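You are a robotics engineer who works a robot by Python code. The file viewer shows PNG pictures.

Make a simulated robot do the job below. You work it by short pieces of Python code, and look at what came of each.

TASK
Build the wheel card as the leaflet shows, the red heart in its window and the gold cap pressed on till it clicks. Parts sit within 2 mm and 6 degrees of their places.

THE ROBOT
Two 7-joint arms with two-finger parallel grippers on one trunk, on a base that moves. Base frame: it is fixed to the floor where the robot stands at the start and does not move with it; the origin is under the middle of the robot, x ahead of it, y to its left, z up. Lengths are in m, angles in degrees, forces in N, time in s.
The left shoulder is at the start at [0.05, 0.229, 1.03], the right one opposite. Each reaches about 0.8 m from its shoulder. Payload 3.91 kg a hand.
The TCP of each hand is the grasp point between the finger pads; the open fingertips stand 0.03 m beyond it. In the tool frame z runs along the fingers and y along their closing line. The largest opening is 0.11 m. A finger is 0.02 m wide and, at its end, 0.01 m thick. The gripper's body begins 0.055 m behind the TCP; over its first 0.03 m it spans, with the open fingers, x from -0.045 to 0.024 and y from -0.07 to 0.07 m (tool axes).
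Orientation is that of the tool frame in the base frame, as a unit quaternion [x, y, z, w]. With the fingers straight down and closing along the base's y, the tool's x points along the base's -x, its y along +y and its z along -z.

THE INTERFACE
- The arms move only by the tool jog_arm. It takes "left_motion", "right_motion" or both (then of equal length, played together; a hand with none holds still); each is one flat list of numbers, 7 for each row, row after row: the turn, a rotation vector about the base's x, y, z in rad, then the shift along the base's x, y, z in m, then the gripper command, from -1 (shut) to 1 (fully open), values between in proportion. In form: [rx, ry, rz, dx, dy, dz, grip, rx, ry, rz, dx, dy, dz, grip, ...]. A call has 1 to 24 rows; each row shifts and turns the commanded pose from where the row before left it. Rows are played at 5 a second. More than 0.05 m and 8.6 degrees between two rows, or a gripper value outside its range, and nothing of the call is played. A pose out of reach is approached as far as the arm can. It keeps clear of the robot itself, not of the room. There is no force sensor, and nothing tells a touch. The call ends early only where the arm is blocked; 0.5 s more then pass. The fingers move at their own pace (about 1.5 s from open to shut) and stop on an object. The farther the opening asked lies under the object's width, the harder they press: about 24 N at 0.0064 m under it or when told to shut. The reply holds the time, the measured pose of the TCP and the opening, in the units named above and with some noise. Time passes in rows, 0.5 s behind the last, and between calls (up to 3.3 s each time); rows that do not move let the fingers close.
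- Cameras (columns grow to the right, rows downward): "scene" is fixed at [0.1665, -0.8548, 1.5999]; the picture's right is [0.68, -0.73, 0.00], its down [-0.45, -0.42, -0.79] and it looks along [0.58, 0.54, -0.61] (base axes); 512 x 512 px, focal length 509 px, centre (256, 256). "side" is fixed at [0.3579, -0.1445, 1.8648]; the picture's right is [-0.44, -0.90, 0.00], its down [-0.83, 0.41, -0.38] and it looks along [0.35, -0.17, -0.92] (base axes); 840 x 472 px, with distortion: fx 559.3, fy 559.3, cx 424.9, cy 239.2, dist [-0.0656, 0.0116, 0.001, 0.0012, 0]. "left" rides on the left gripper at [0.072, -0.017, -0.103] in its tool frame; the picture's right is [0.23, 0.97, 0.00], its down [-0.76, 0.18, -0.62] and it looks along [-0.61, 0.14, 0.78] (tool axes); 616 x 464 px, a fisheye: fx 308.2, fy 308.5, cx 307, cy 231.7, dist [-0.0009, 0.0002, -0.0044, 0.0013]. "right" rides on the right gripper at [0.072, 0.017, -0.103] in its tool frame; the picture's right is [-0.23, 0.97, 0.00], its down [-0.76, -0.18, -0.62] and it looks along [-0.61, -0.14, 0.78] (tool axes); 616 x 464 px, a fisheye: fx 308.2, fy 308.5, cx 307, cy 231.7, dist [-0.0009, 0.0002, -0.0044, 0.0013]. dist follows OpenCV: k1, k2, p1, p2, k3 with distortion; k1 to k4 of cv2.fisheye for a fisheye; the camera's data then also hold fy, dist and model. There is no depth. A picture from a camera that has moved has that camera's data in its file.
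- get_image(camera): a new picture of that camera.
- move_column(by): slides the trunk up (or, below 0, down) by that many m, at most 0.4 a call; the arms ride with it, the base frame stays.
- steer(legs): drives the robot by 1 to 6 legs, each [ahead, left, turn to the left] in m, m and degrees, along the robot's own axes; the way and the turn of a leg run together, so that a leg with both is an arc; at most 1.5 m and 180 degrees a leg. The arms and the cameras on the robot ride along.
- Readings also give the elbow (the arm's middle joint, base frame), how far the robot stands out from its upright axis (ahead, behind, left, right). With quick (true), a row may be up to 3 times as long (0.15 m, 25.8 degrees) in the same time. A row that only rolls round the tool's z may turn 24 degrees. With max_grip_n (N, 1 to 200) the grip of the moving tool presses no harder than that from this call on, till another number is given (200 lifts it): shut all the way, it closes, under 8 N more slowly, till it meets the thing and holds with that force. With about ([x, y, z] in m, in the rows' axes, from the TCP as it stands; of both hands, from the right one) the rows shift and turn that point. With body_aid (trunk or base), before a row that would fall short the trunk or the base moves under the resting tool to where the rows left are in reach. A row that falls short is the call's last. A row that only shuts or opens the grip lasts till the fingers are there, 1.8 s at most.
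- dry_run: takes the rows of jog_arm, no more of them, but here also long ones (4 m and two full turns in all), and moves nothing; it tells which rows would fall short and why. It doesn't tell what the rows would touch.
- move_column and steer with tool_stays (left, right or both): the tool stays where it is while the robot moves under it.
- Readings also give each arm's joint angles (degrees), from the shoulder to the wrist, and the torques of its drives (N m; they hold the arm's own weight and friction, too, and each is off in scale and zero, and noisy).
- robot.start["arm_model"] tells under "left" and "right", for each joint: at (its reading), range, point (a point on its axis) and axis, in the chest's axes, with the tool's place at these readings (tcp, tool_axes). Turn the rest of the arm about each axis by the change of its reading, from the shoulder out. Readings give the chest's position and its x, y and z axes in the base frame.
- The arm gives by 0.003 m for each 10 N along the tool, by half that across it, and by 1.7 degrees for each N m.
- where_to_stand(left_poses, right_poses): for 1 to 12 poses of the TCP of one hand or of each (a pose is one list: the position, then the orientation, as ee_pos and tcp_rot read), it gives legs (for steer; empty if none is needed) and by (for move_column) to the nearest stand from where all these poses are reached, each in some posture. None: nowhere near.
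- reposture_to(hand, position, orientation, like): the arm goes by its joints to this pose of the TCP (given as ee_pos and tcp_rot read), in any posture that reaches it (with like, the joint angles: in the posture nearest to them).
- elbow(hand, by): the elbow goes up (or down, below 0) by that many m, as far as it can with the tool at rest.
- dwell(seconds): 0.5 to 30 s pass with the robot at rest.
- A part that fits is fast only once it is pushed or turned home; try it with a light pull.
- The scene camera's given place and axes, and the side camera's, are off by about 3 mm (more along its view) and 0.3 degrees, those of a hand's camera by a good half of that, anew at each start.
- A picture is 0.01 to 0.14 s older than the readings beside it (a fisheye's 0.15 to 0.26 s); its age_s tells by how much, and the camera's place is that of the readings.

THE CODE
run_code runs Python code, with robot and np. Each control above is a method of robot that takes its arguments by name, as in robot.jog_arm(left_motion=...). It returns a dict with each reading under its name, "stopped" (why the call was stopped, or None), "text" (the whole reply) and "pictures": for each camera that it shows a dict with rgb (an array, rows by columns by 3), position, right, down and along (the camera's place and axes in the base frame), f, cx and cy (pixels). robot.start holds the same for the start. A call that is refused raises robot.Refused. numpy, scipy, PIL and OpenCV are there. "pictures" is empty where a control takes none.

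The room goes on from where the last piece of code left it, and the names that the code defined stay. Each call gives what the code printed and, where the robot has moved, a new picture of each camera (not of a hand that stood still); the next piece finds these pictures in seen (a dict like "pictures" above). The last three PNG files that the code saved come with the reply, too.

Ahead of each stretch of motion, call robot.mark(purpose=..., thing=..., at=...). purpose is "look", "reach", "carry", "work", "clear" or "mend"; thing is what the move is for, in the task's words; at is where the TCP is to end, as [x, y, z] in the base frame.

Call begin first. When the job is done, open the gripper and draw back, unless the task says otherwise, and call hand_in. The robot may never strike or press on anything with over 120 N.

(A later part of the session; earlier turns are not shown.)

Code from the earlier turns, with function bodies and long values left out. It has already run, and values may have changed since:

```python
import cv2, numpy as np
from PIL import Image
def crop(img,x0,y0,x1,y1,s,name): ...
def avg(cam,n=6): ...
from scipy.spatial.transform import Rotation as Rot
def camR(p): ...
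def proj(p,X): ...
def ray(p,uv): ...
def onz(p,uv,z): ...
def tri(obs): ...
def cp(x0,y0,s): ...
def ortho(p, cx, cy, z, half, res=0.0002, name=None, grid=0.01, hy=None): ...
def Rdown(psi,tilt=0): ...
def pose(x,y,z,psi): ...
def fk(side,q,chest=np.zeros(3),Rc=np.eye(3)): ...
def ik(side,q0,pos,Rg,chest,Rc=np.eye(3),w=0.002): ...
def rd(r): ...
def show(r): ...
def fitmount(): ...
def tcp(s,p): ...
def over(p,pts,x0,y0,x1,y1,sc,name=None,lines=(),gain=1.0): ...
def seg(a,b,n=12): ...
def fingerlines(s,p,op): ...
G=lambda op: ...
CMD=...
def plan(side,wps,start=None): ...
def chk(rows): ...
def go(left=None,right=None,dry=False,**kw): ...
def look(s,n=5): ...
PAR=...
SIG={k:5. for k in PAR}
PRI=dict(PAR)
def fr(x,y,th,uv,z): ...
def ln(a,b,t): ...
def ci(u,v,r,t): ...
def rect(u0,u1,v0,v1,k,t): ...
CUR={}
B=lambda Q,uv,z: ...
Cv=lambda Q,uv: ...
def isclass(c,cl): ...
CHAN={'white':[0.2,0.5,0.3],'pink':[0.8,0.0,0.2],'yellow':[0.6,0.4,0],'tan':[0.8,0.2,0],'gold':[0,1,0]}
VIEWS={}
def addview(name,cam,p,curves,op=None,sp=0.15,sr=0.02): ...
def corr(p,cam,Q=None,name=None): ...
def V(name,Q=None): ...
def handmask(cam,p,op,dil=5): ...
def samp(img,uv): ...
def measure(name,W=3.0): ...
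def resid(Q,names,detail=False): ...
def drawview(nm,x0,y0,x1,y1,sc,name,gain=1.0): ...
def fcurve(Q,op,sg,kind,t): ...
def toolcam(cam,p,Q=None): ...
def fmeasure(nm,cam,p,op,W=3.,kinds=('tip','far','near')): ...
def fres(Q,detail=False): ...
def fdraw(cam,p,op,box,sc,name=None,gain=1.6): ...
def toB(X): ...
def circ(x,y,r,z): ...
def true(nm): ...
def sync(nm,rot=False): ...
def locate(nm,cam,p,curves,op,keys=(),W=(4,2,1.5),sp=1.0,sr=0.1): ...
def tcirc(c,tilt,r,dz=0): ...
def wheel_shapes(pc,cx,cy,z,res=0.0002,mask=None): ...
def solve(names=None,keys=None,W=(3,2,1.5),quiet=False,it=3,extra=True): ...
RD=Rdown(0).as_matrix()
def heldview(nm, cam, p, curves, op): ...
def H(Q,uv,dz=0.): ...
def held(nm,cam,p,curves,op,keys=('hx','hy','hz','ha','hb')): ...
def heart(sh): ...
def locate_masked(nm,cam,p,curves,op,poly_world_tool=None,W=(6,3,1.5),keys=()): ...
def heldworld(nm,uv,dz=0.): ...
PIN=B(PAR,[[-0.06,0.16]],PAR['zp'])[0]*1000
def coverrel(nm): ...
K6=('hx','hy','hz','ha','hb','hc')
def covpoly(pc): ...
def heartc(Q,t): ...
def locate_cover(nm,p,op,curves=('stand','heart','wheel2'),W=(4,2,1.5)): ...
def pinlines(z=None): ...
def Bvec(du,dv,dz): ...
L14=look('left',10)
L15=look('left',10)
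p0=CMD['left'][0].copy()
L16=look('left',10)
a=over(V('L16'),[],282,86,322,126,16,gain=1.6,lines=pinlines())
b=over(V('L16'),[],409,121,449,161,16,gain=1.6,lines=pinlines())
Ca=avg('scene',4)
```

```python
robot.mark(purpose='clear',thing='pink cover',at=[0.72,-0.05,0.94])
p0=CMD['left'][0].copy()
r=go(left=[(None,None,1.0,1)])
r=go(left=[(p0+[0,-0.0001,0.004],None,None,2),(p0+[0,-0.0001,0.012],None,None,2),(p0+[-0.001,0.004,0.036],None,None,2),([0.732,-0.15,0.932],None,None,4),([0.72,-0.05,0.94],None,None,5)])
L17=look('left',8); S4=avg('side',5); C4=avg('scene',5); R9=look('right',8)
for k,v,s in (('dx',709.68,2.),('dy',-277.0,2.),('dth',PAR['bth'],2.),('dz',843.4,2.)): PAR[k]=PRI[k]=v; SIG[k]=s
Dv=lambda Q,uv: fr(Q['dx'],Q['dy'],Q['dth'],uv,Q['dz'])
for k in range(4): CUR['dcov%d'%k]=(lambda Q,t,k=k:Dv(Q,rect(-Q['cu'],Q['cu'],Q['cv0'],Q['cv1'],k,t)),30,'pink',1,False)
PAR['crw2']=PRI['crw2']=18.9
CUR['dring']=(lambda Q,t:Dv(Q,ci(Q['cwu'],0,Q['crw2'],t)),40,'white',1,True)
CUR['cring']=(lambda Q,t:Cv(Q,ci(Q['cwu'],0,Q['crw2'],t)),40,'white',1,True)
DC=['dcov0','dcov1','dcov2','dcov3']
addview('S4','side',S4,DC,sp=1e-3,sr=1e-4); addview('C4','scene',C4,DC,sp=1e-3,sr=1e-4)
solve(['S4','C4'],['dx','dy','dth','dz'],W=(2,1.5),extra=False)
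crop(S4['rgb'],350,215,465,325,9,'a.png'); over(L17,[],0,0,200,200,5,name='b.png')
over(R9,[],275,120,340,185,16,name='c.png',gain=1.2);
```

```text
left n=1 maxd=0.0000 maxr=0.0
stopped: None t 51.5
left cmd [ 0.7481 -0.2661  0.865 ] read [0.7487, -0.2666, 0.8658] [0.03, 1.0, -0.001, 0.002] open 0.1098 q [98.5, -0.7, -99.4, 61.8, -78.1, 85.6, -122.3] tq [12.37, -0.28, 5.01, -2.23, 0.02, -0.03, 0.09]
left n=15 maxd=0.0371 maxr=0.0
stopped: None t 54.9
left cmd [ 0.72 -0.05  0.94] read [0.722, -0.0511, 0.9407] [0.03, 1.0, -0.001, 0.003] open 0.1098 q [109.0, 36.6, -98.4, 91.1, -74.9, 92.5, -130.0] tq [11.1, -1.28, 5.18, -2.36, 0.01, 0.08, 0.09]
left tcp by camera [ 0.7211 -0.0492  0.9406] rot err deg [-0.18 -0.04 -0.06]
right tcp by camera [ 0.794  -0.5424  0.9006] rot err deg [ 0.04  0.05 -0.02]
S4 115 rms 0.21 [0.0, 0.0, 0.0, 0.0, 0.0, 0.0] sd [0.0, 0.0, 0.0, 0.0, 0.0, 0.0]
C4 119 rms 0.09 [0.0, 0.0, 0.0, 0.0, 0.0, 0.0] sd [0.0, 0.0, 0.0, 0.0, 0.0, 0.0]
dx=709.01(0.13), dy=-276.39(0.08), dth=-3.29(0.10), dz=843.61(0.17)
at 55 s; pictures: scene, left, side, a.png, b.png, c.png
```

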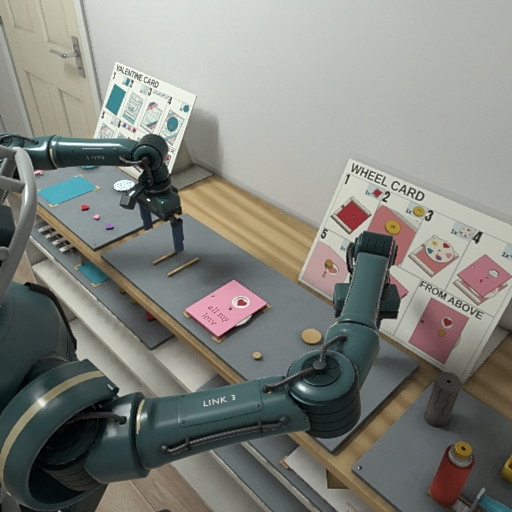

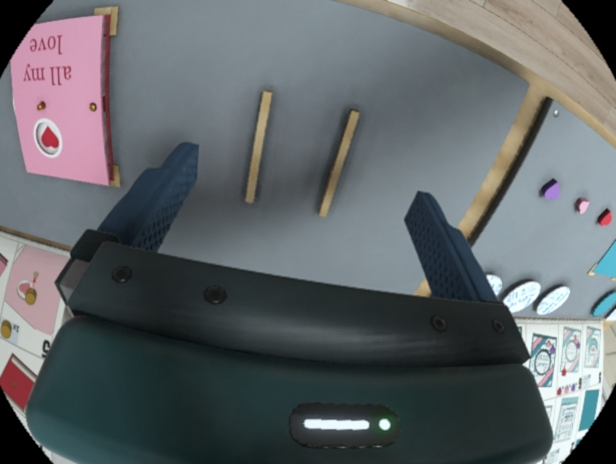

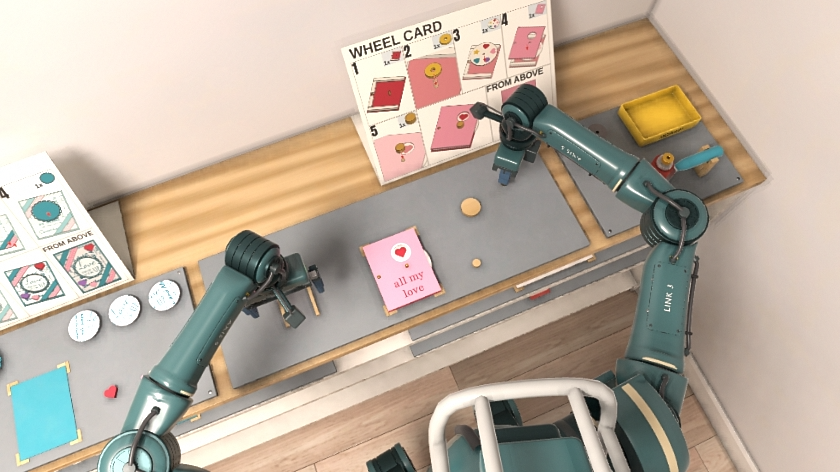

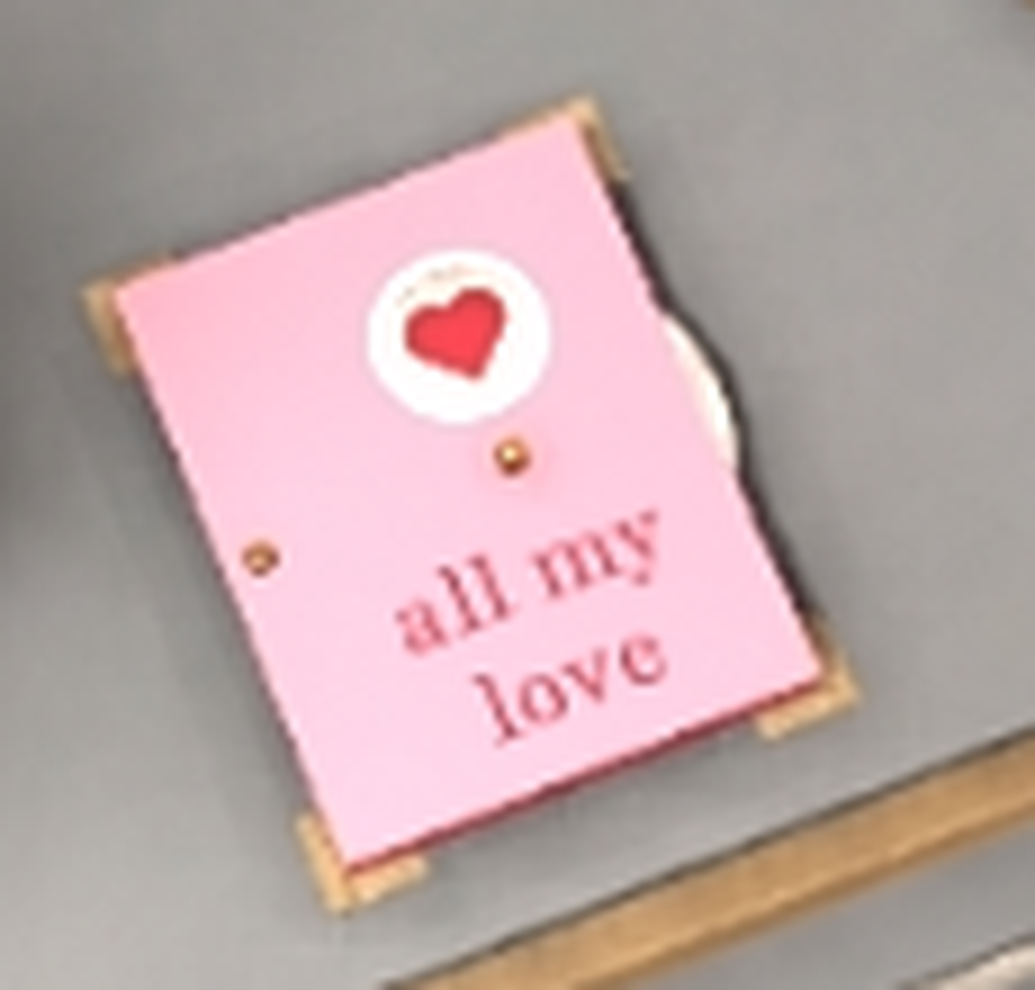

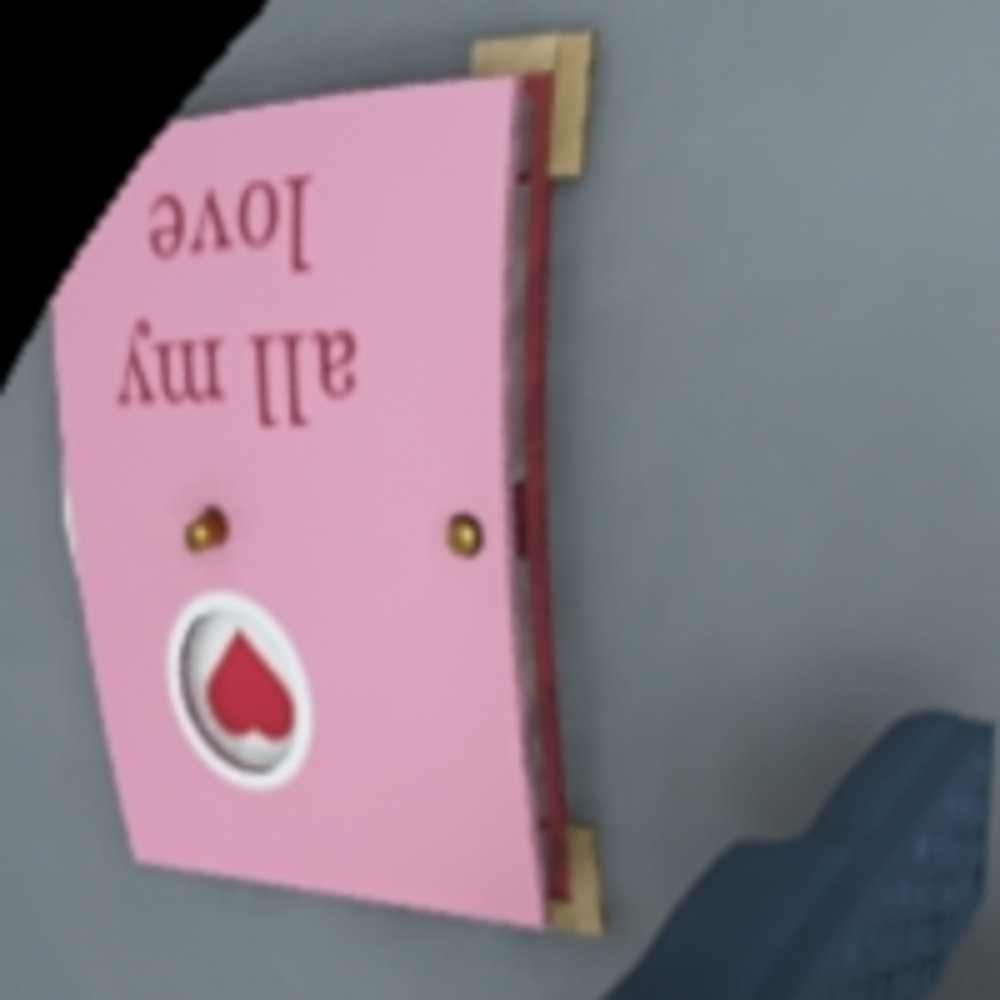

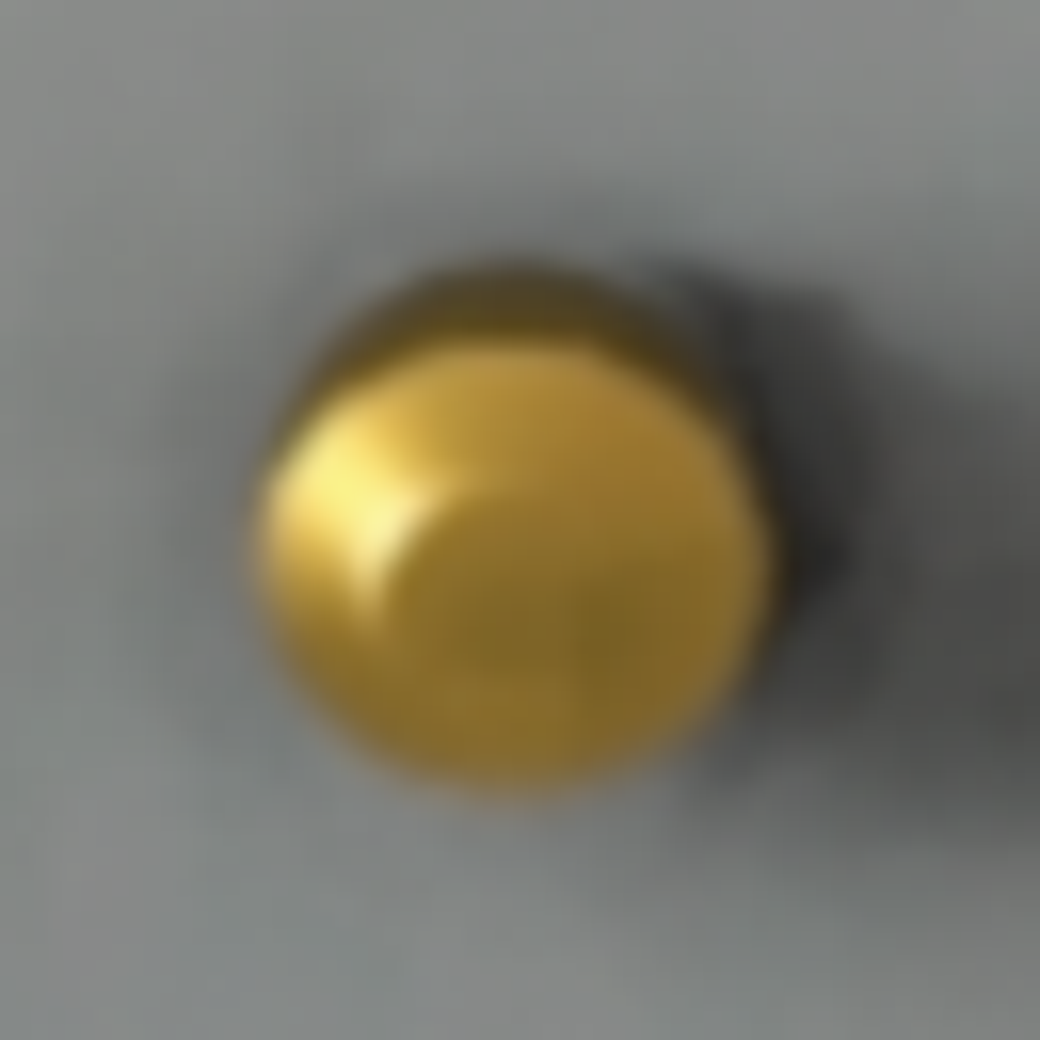

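```python
for k,v,s in (('gx',792.4,3.),('gy',-540.8,3.),('gz',838.5,3.),('gr',9.,1.)): PAR[k]=PRI[k]=v; SIG[k]=s
CUR['cap']=(lambda Q,t:fr(Q['gx'],Q['gy'],0,ci(0,0,Q['gr'],t),Q['gz']),36,'capg',1,True); CHAN['capg']=[1.0,0.3,-0.8]
locate_masked('R9','right',R9,['stand','wood'],0.036,W=(5,3,1.5))
VIEWS['R9']['curves']=['stand','wood','cap']
old={nm:list(VIEWS[nm]['curves']) for nm in('R2','R5','R7','L5','S0','C0')}
for nm in old: VIEWS[nm]['curves']=old[nm]+['cap']
solve(['R9']+list(old),['gx','gy','gz','gr']+['R9_%d'%i for i in range(6)],W=(3,2,1.5),extra=False)
t,R=true('R9'); print(t*1000,CMD['right'][0],np.degrees((Rot.from_matrix(R)*CMD['right'][1].inv()).as_rotvec()).round(2))
def capl(): return [circ(PAR['gx'],PAR['gy'],PAR['gr'],z) for z in(PAR['gz'],831.)]+[circ(PAR['gx'],PAR['gy'],5,PAR['gz']+2)]
ims=[]
for nm in('R9','R2','R3','R7'):
    u=proj(V(nm),[[PAR['gx']/1000,PAR['gy']/1000,0.836]])[0].round().astype(int); x0=min(u[0]-25,566)
    ims.append(over(V(nm),[],x0,u[1]-25,x0+50,u[1]+25,12,lines=capl(),gain=1.3))
Image.fromarray(np.vstack([np.hstack(ims[:2]),np.hstack(ims[2:])])).save('a.png')
```

```text
R9 68 rms 0.13 [-0.04, 0.18, -0.7, 0.06, 0.16, 0.04] sd [0.24, 0.39, 0.46, 0.13, 0.09, 0.06]

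R9 104 rms 0.22 [-0.17, -0.02, -1.6, 0.22, 0.23, 0.07] sd [0.24, 0.37, 0.25, 0.11, 0.08, 0.05]
R2 186 rms 0.10 [-0.19, 0.96, -1.2, 0.22, 0.05, -0.09] sd [0.0, 0.0, 0.0, 0.0, 0.0, 0.0]
R5 210 rms 0.20 [-0.85, 0.84, -0.46, 0.04, 0.17, 0.05] sd [0.0, 0.0, 0.0, 0.0, 0.0, 0.0]
R7 192 rms 0.30 [-1.34, -0.81, -0.04, 0.15, 0.11, -0.02] sd [0.0, 0.0, 0.0, 0.0, 0.0, 0.0]
L5 384 rms 0.16 [0.33, 1.72, -0.85, 0.02, 0.02, -0.03] sd [0.0, 0.0, 0.0, 0.0, 0.0, 0.0]
S0 470 rms 0.13 [0.0, 0.0, -0.0, -0.0, -0.0, 0.0] sd [0.0, 0.0, 0.0, 0.0, 0.0, 0.0]
C0 468 rms 0.17 [-0.0, 0.0, 0.0, -0.0, 0.0, -0.0] sd [0.0, 0.0, 0.0, 0.0, 0.0, 0.0]
gx=792.36(0.07), gy=-541.20(0.10), gz=838.56(0.09), gr=8.51(0.04)
[ 793.44855999 -542.06603522  899.14972613] [ 0.79235681 -0.54083046  0.9       ] [0.27 0.28 0.05]
at 55 s; pictures: a.png
```

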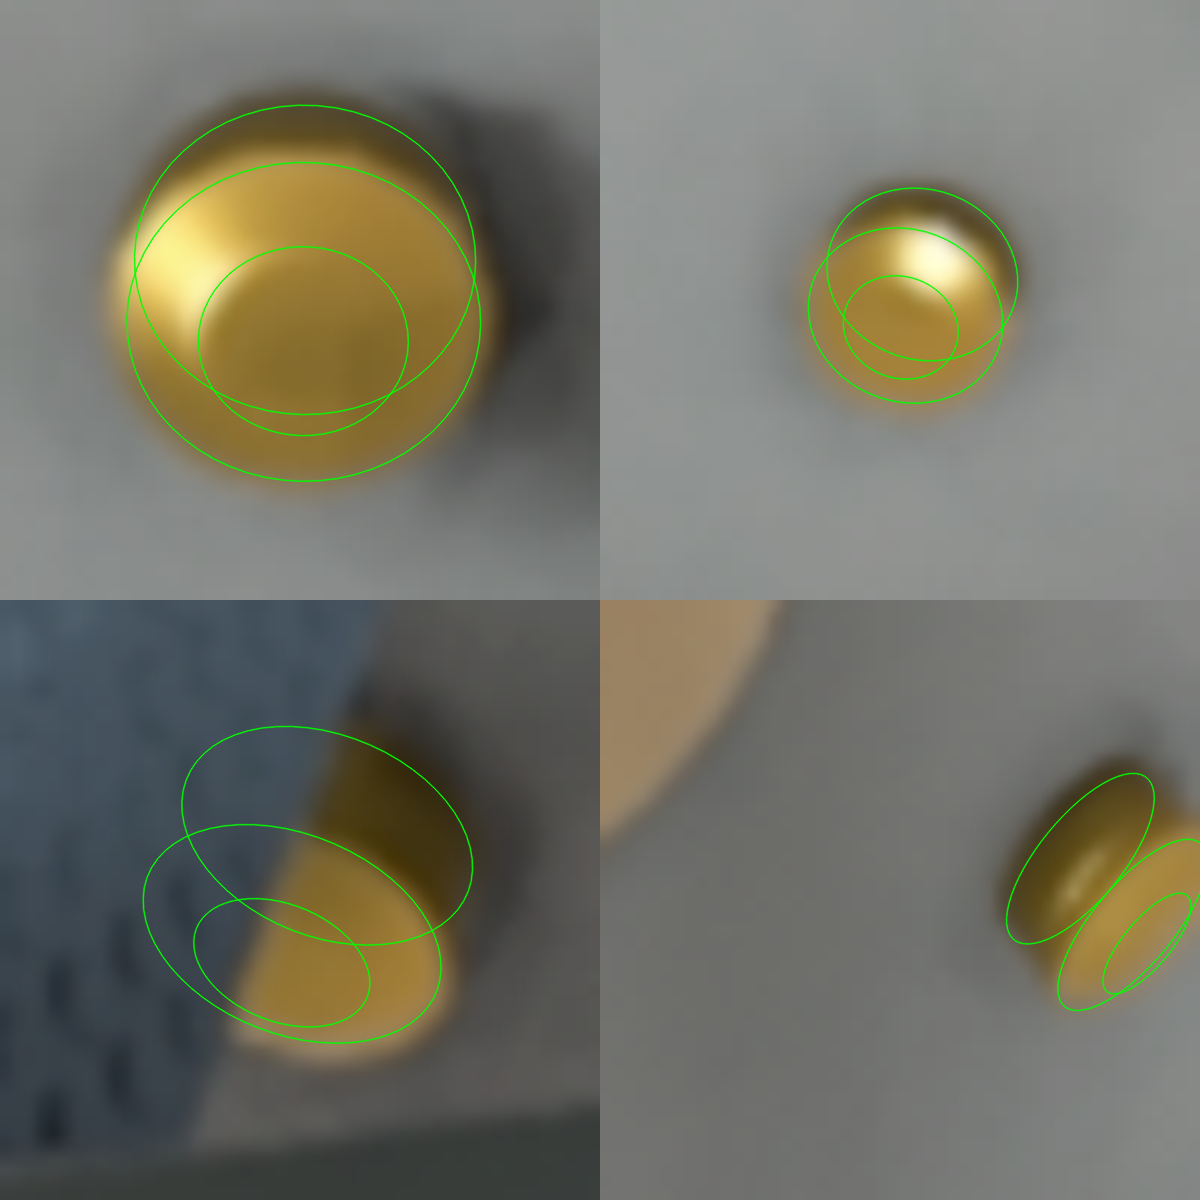

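```python
PAR['gr']=8.85
CMD['right'][0]=np.array([0.7935,-0.5421,0.8996])
robot.mark(purpose='reach',thing='gold cap',at=[0.7924,-0.5412,0.862])
r=go(right=[([0.7924,-0.5412,0.868],None,G(0.028),4),([0.7924,-0.5412,0.8622],None,None,3),(None,None,None,1)])
R10=look('right',8)
locate_masked('R10','right',R10,['stand','wood','cap'],0.028,W=(5,3,1.5))
t,R=true('R10'); print(t*1000,CMD['right'][0],np.degrees((Rot.from_matrix(R)*CMD['right'][1].inv()).as_rotvec()).round(2))
print('cap in tool',(R.T@(np.array([PAR['gx'],PAR['gy'],PAR['gz']])/1000-t)*1000).round(2))
over(V('R10'),[],250,135,370,235,11,name='a.png',gain=1.3,lines=capl());
```

```text
right n=8 maxd=0.0107 maxr=0.0
stopped: None t 56.6
right cmd [ 0.7924 -0.5412  0.8622] read [0.7908, -0.5405, 0.8622] [0.936, 0.352, -0.001, -0.002] open 0.0278 q [100.4, 44.6, -103.5, 70.8, -80.7, 86.8, -16.1] tq [14.56, -2.21, 5.65, -1.24, 0.0, -0.08, 0.0]
right tcp by camera [ 0.7927 -0.5414  0.8625] rot err deg [0.17 0.19 0.04]
R10 104 rms 0.17 [-0.59, 0.39, -0.94, 0.07, 0.14, 0.04] sd [0.17, 0.27, 0.14, 0.09, 0.07, 0.05]

[ 791.86054628 -540.94058434  861.67681677] [ 0.7924 -0.5412  0.8622] [0.24 0.33 0.08]
cap in tool [ 0.26  0.7  23.12]
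at 57 s; pictures: scene, right, side, a.png
```

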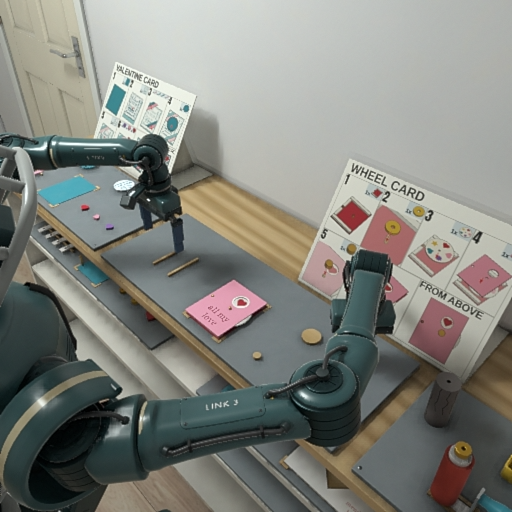

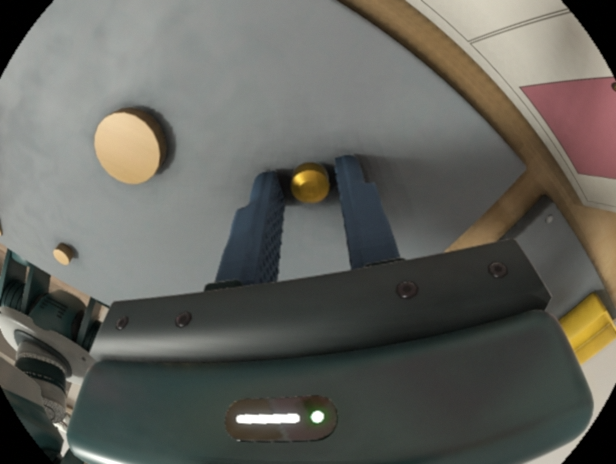

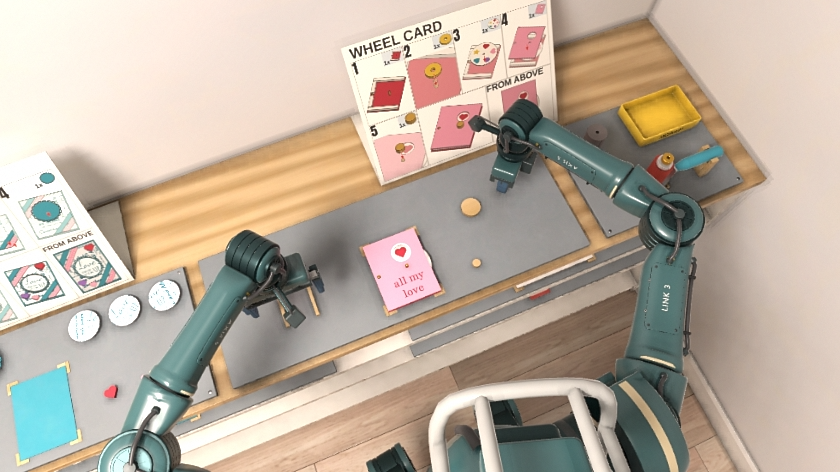

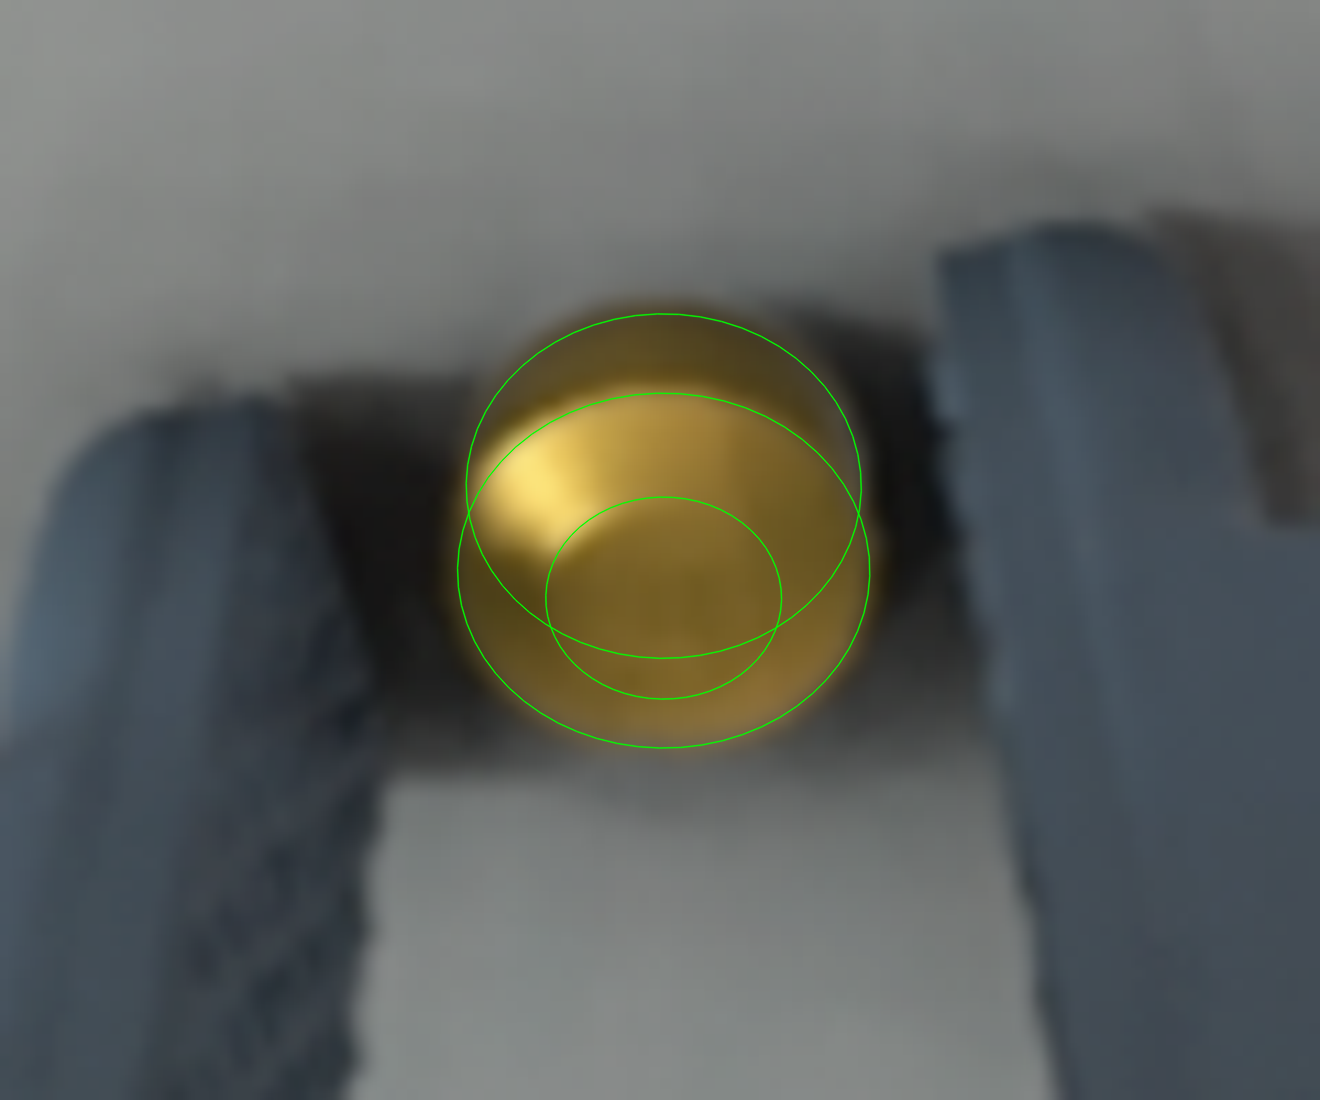

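```python
p0=CMD['right'][0].copy()
r=go(right=[(p0+[0.0004,-0.0002,0.0006],None,G(0.022),1),(None,None,-1.0,1),(None,None,-1.0,1)],max_grip_n=8)
robot.mark(purpose='carry',thing='gold cap',at=[round(PIN[0]/1000,4),round(PIN[1]/1000,4),0.876])
p0=CMD['right'][0].copy()
r=go(right=[(p0+[0,0,0.016],None,None,4)])
R11=look('right',8)
CUR['hcap']=(lambda Q,t:H(Q,ci(0,0,Q['gr'],t)),48,'capg',1,True)
for k,v in dict(hx=0.,hy=0.,hz=23.7,ha=0.,hb=0.,hc=0.).items(): PAR[k]=PRI[k]=v
def hcapl(): return [H(PAR,ci(0,0,rr,np.linspace(0,1,50)),dz) for rr,dz in((9,0),(9,-7.6),(5,2))]
heldview('tmp','right',R11,[],0.018); pcs=corr(VIEWS.pop('tmp')['p'],'right')
over(pcs,[],260,140,360,225,12,name='a.png',gain=1.3,lines=hcapl());
```

```text
right n=3 maxd=0.0007 maxr=0.0
stopped: None t 58.2
right cmd [ 0.7928 -0.5414  0.8628] read [0.7903, -0.5417, 0.8628] [0.935, 0.354, -0.001, 0.0] open 0.0176 q [100.6, 44.6, -103.5, 71.0, -80.9, 86.9, -16.0] tq [14.09, -2.07, 5.76, -1.2, -0.01, -0.06, 0.02]
right n=4 maxd=0.0055 maxr=0.0
stopped: None t 59.3
right cmd [ 0.7928 -0.5414  0.8788] read [0.7924, -0.5402, 0.88] [0.935, 0.354, -0.001, -0.001] open 0.0176 q [102.0, 44.4, -102.9, 70.6, -80.5, 88.7, -16.1] tq [14.69, -2.19, 5.66, -1.5, 0.03, 0.04, -0.02]
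right tcp by camera [ 0.7928 -0.5408  0.8801] rot err deg [0.09 0.05 0.07]
at 59 s; pictures: scene, right, side, a.png
```

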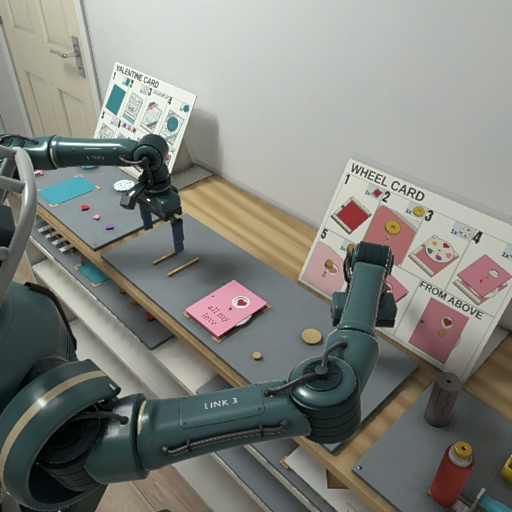

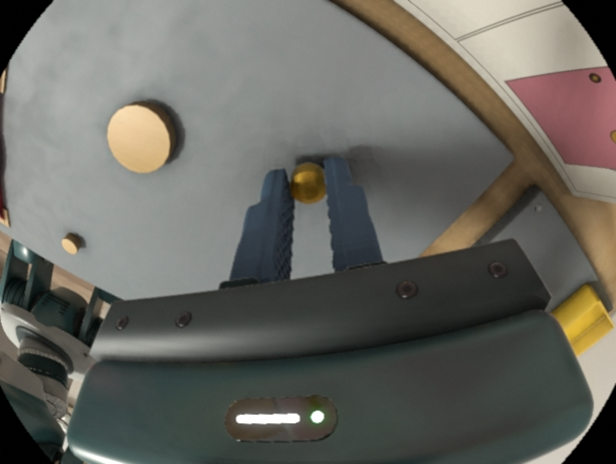

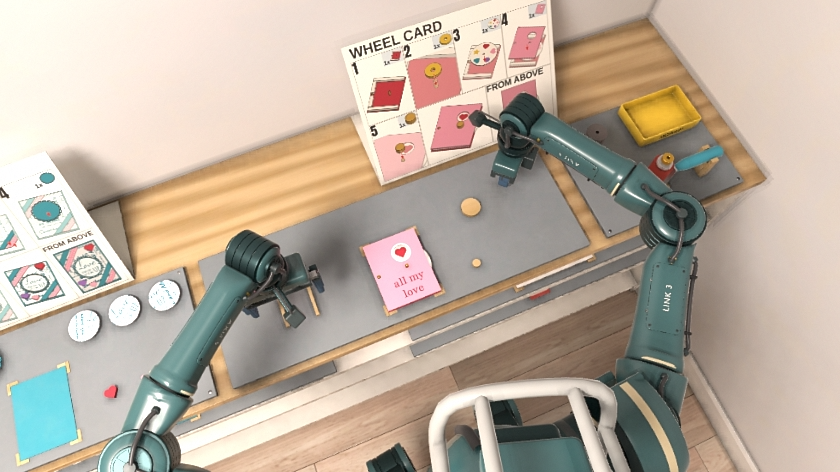

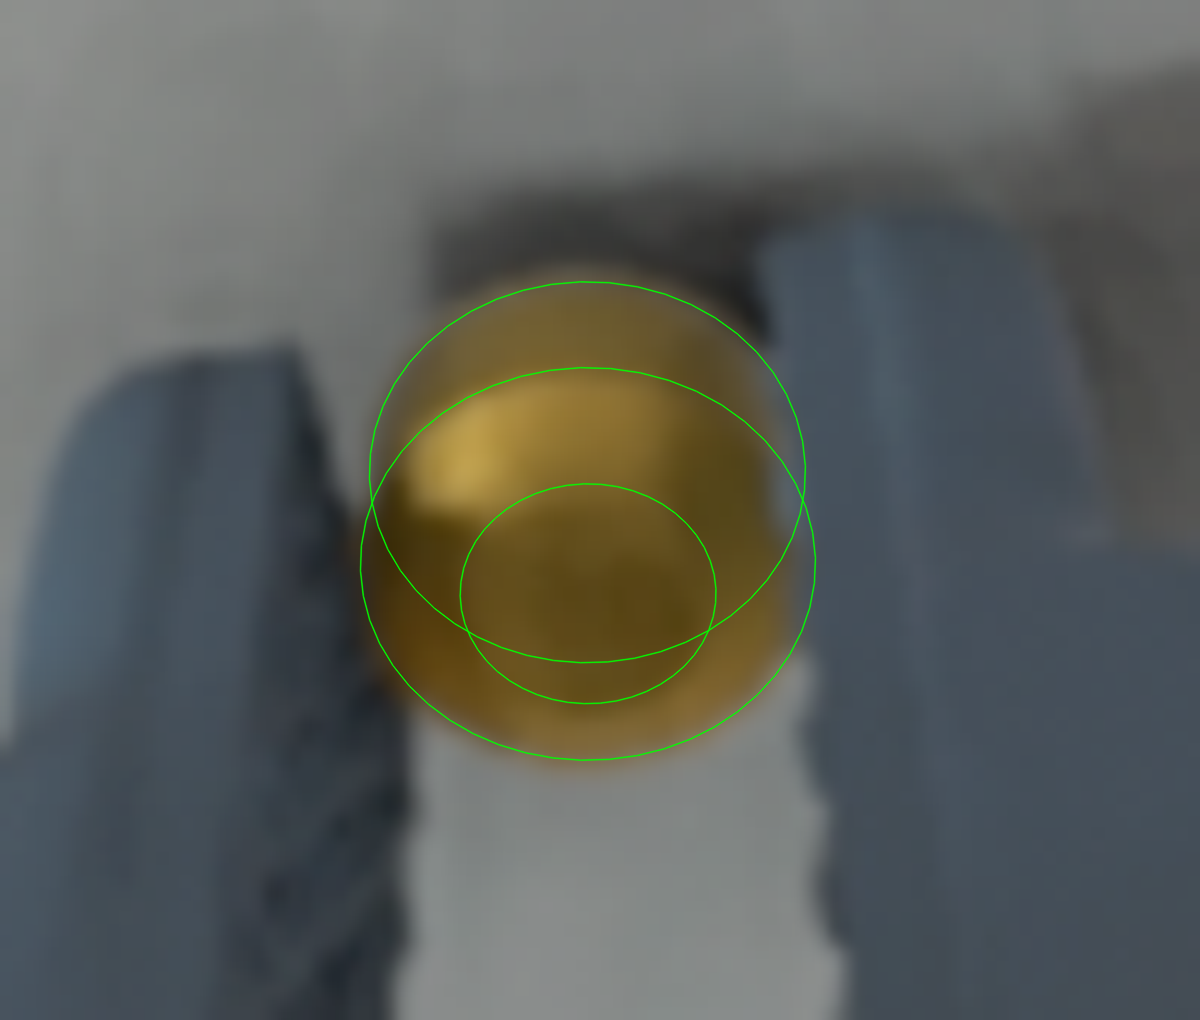

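```python
px,py=PIN[0]/1000,PIN[1]/1000
r=go(right=[([0.775,-0.485,0.903],None,None,3),([0.722,-0.315,0.910],None,None,5),([px,py,0.904],None,None,4),(None,None,None,1)])
R12=look('right',10)
locate_masked('R12','right',R12,DC+['stand','heart'],0.018,W=(5,3,1.5))
t,R=true('R12'); print(t*1000,CMD['right'][0],np.degrees((Rot.from_matrix(R)*CMD['right'][1].inv()).as_rotvec()).round(2))
drawview('R12',60,0,616,300,2.7,'b.png')
pl=[B(PAR,ci(-0.06,0.16,rr,np.linspace(0,1,30)),zz) for rr,zz in((2,PAR['zp']),(3,PAR['zp']-1))]
tt,RR=t,R
def hcapw(nm):
    t,R=true(nm); return [t+(l@RD)@R.T for l in hcapl()]
over(V('R12'),[],265,120,355,215,12,name='a.png',gain=1.3,lines=pl+hcapw('R12'));
```

```text
right n=13 maxd=0.0431 maxr=0.0
stopped: None t 62.1
right cmd [ 0.7097 -0.277   0.904 ] read [0.7085, -0.2754, 0.9039] [0.935, 0.354, -0.001, 0.0] open 0.0176 q [105.2, 21.0, -99.3, 88.2, -75.6, 86.9, 24.3] tq [14.71, 0.47, 6.08, -1.52, -0.06, -0.11, 0.03]
right tcp by camera [ 0.7105 -0.2744  0.9048] rot err deg [-0.15 -0.    0.08]
R12 189 rms 0.45 [-0.66, -2.6, -0.48, 0.19, 0.14, -0.01] sd [0.23, 0.14, 0.14, 0.04, 0.07, 0.02]

[ 709.53899077 -276.68824568  904.33760714] [ 0.70968131 -0.27699558  0.904     ] [0.04 0.14 0.08]
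at 62 s; pictures: scene, right, side, b.png, a.png
```

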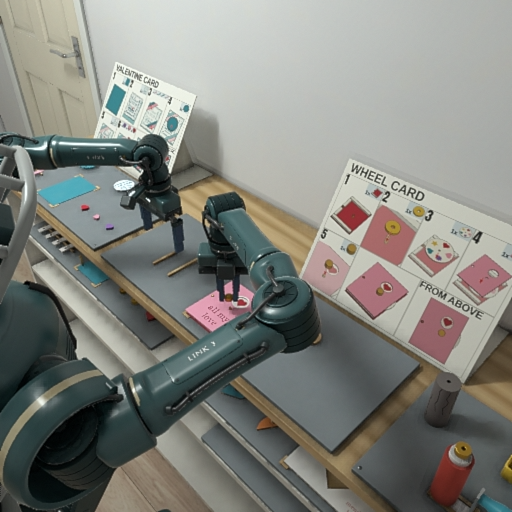

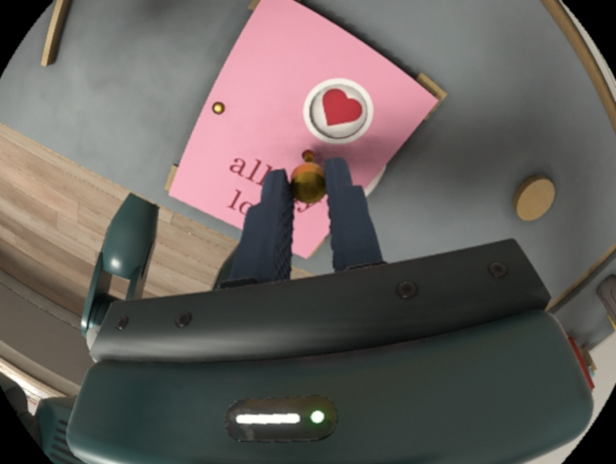

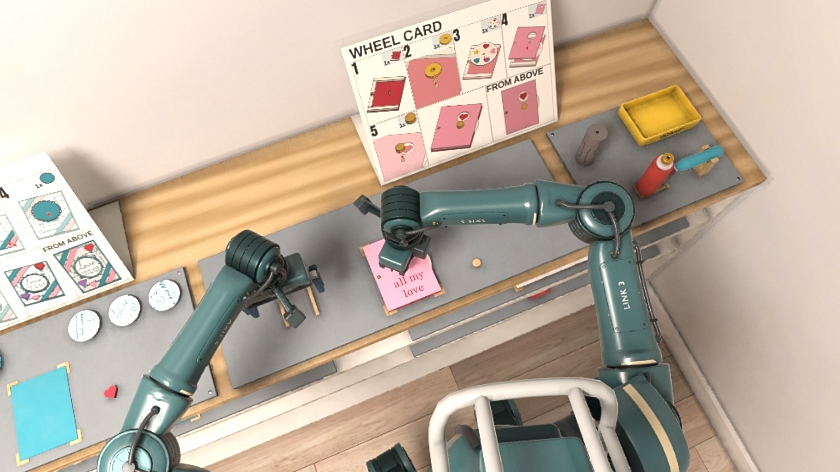

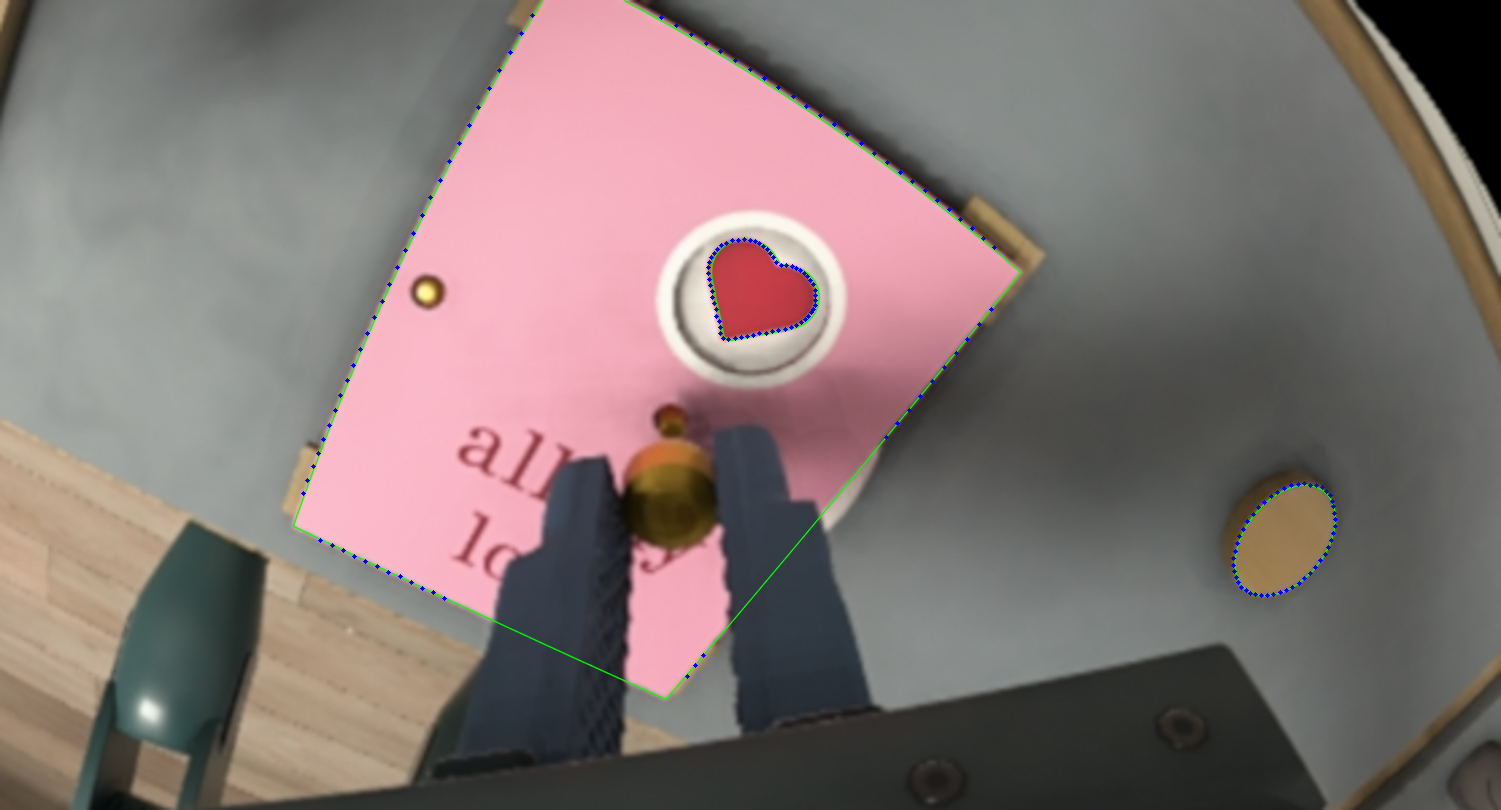

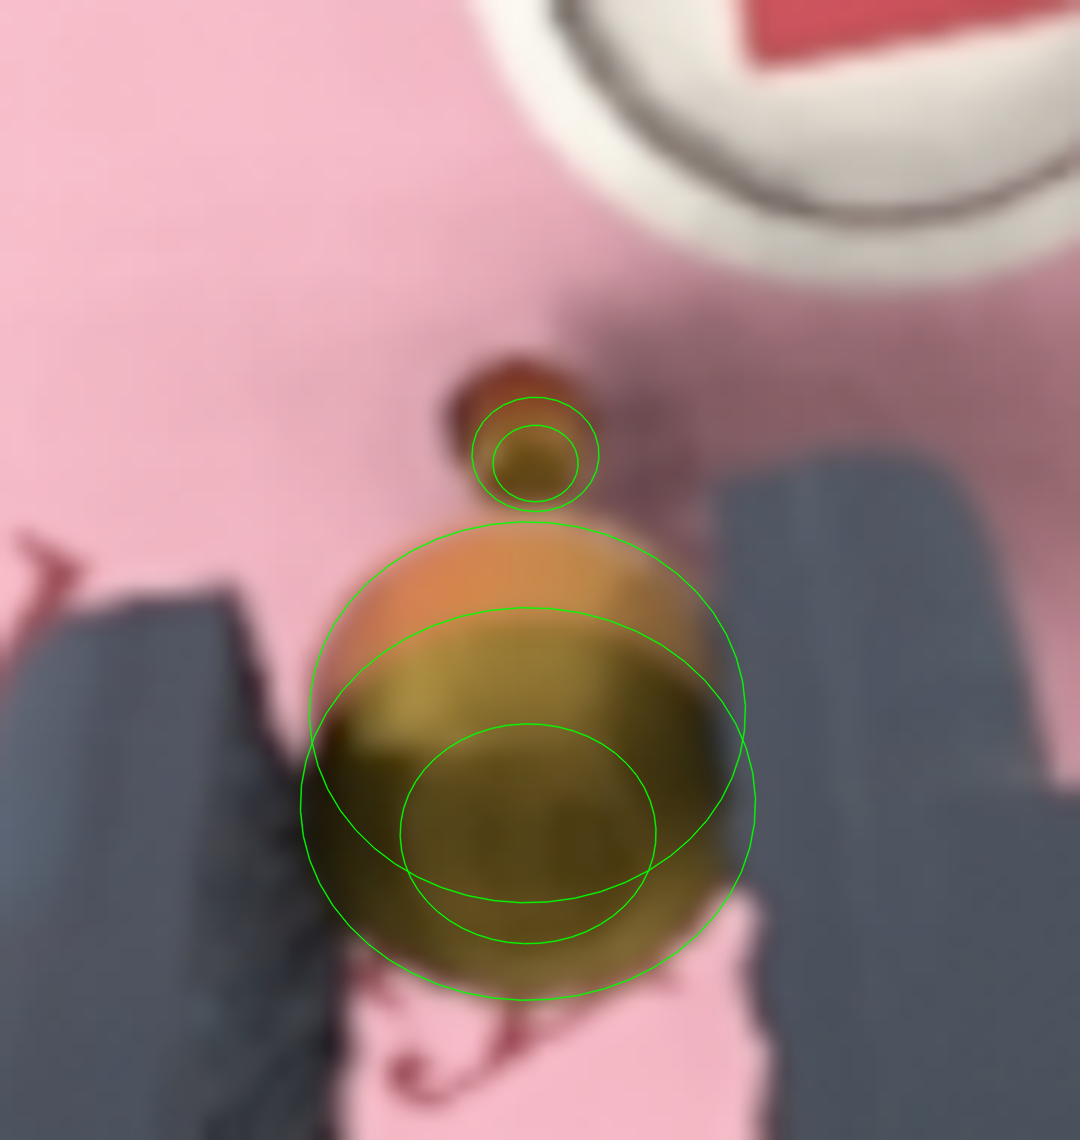

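```python
locate_masked('L17','left',L17,DC+['heart'],0.11,W=(5,3,1.5))
solve(['S4','C4','R12','L17'],['dx','dy','dth','dz']+[n+'_%d'%i for n in('R12','L17') for i in range(6)],W=(2,1.5),extra=False)
PAR['hy']=-0.1; PAR['hz']=23.5
print('cap bottom',heldworld('R12',[0,0],-8).round(2),'pin',PIN.round(2))
cb=heldworld('R12',[0,0],-8)[0]; d=(PIN+[0,0,1.8]-cb)/1000; print(d)
p0=CMD['right'][0].copy()
r=go(right=[(p0+d+[0,0,0.004],None,None,3),(p0+d,None,None,3),(None,None,None,1)])
R13=look('right',10)
locate_masked('R13','right',R13,DC+['stand','heart'],0.018,W=(5,3,1.5))
t,R=true('R13'); print(t*1000,CMD['right'][0],np.degrees((Rot.from_matrix(R)*CMD['right'][1].inv()).as_rotvec()).round(2))
print('cap bottom',heldworld('R13',[0,0],-8).round(2),'pin',PIN.round(2))
def hcapl(): return [H(PAR,ci(0,0,rr,np.linspace(0,1,50)),dz) for rr,dz in((9,0),(9,-8),(5,2))]
over(V('R13'),[],265,130,355,215,12,name='a.png',gain=1.3,lines=pl+hcapw('R13'))
La=avg('left',6); over(La,[],0,50,110,160,9,name='b.png',gain=1.3);
```

```text
L17 144 rms 0.17 [-0.2, -2.73, -0.38, -0.17, 0.11, 0.03] sd [0.47, 0.35, 0.42, 0.08, 0.11, 0.08]

S4 116 rms 0.28 [0.0, 0.0, 0.0, 0.0, 0.0, 0.0] sd [0.0, 0.0, 0.0, 0.0, 0.0, 0.0]
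C4 117 rms 0.16 [0.0, 0.0, 0.0, 0.0, 0.0, 0.0] sd [0.0, 0.0, 0.0, 0.0, 0.0, 0.0]
R12 190 rms 0.14 [-0.93, -3.05, -0.73, 0.19, -0.04, -0.09] sd [0.22, 0.14, 0.16, 0.04, 0.08, 0.03]
L17 146 rms 0.16 [0.28, -3.1, -0.99, -0.16, -0.02, -0.09] sd [0.47, 0.35, 0.42, 0.08, 0.11, 0.08]
dx=709.53(0.04), dy=-276.78(0.05), dth=-3.41(0.04), dz=843.30(0.08)
cap bottom [[ 709.46 -276.94  872.38]] pin [ 709.68 -277.    848.33]
[ 2.25880997e-04 -5.15525729e-05 -2.22504715e-02]
right n=7 maxd=0.0083 maxr=0.0
stopped: None t 63.6
right cmd [ 0.7099 -0.277   0.8817] read [0.7085, -0.2757, 0.8825] [0.935, 0.354, -0.001, 0.0] open 0.0176 q [103.2, 21.2, -100.4, 88.8, -77.5, 84.9, 24.6] tq [13.9, 0.05, 5.95, -1.61, -0.04, -0.03, -0.01]
right tcp by camera [ 0.7105 -0.2756  0.8816] rot err deg [-0.04  0.11  0.04]
R13 177 rms 0.14 [-1.21, -0.82, 0.5, 0.13, -0.13, -0.07] sd [0.17, 0.1, 0.12, 0.04, 0.07, 0.02]

[ 709.50477055 -276.10170643  881.91474626] [ 0.70990719 -0.27704713  0.88174953] [ 0.08 -0.02 -0.03]
cap bottom [[ 709.41 -275.99  850.41]] pin [ 709.68 -277.    848.33]
at 64 s; pictures: scene, right, side, a.png, b.png
```

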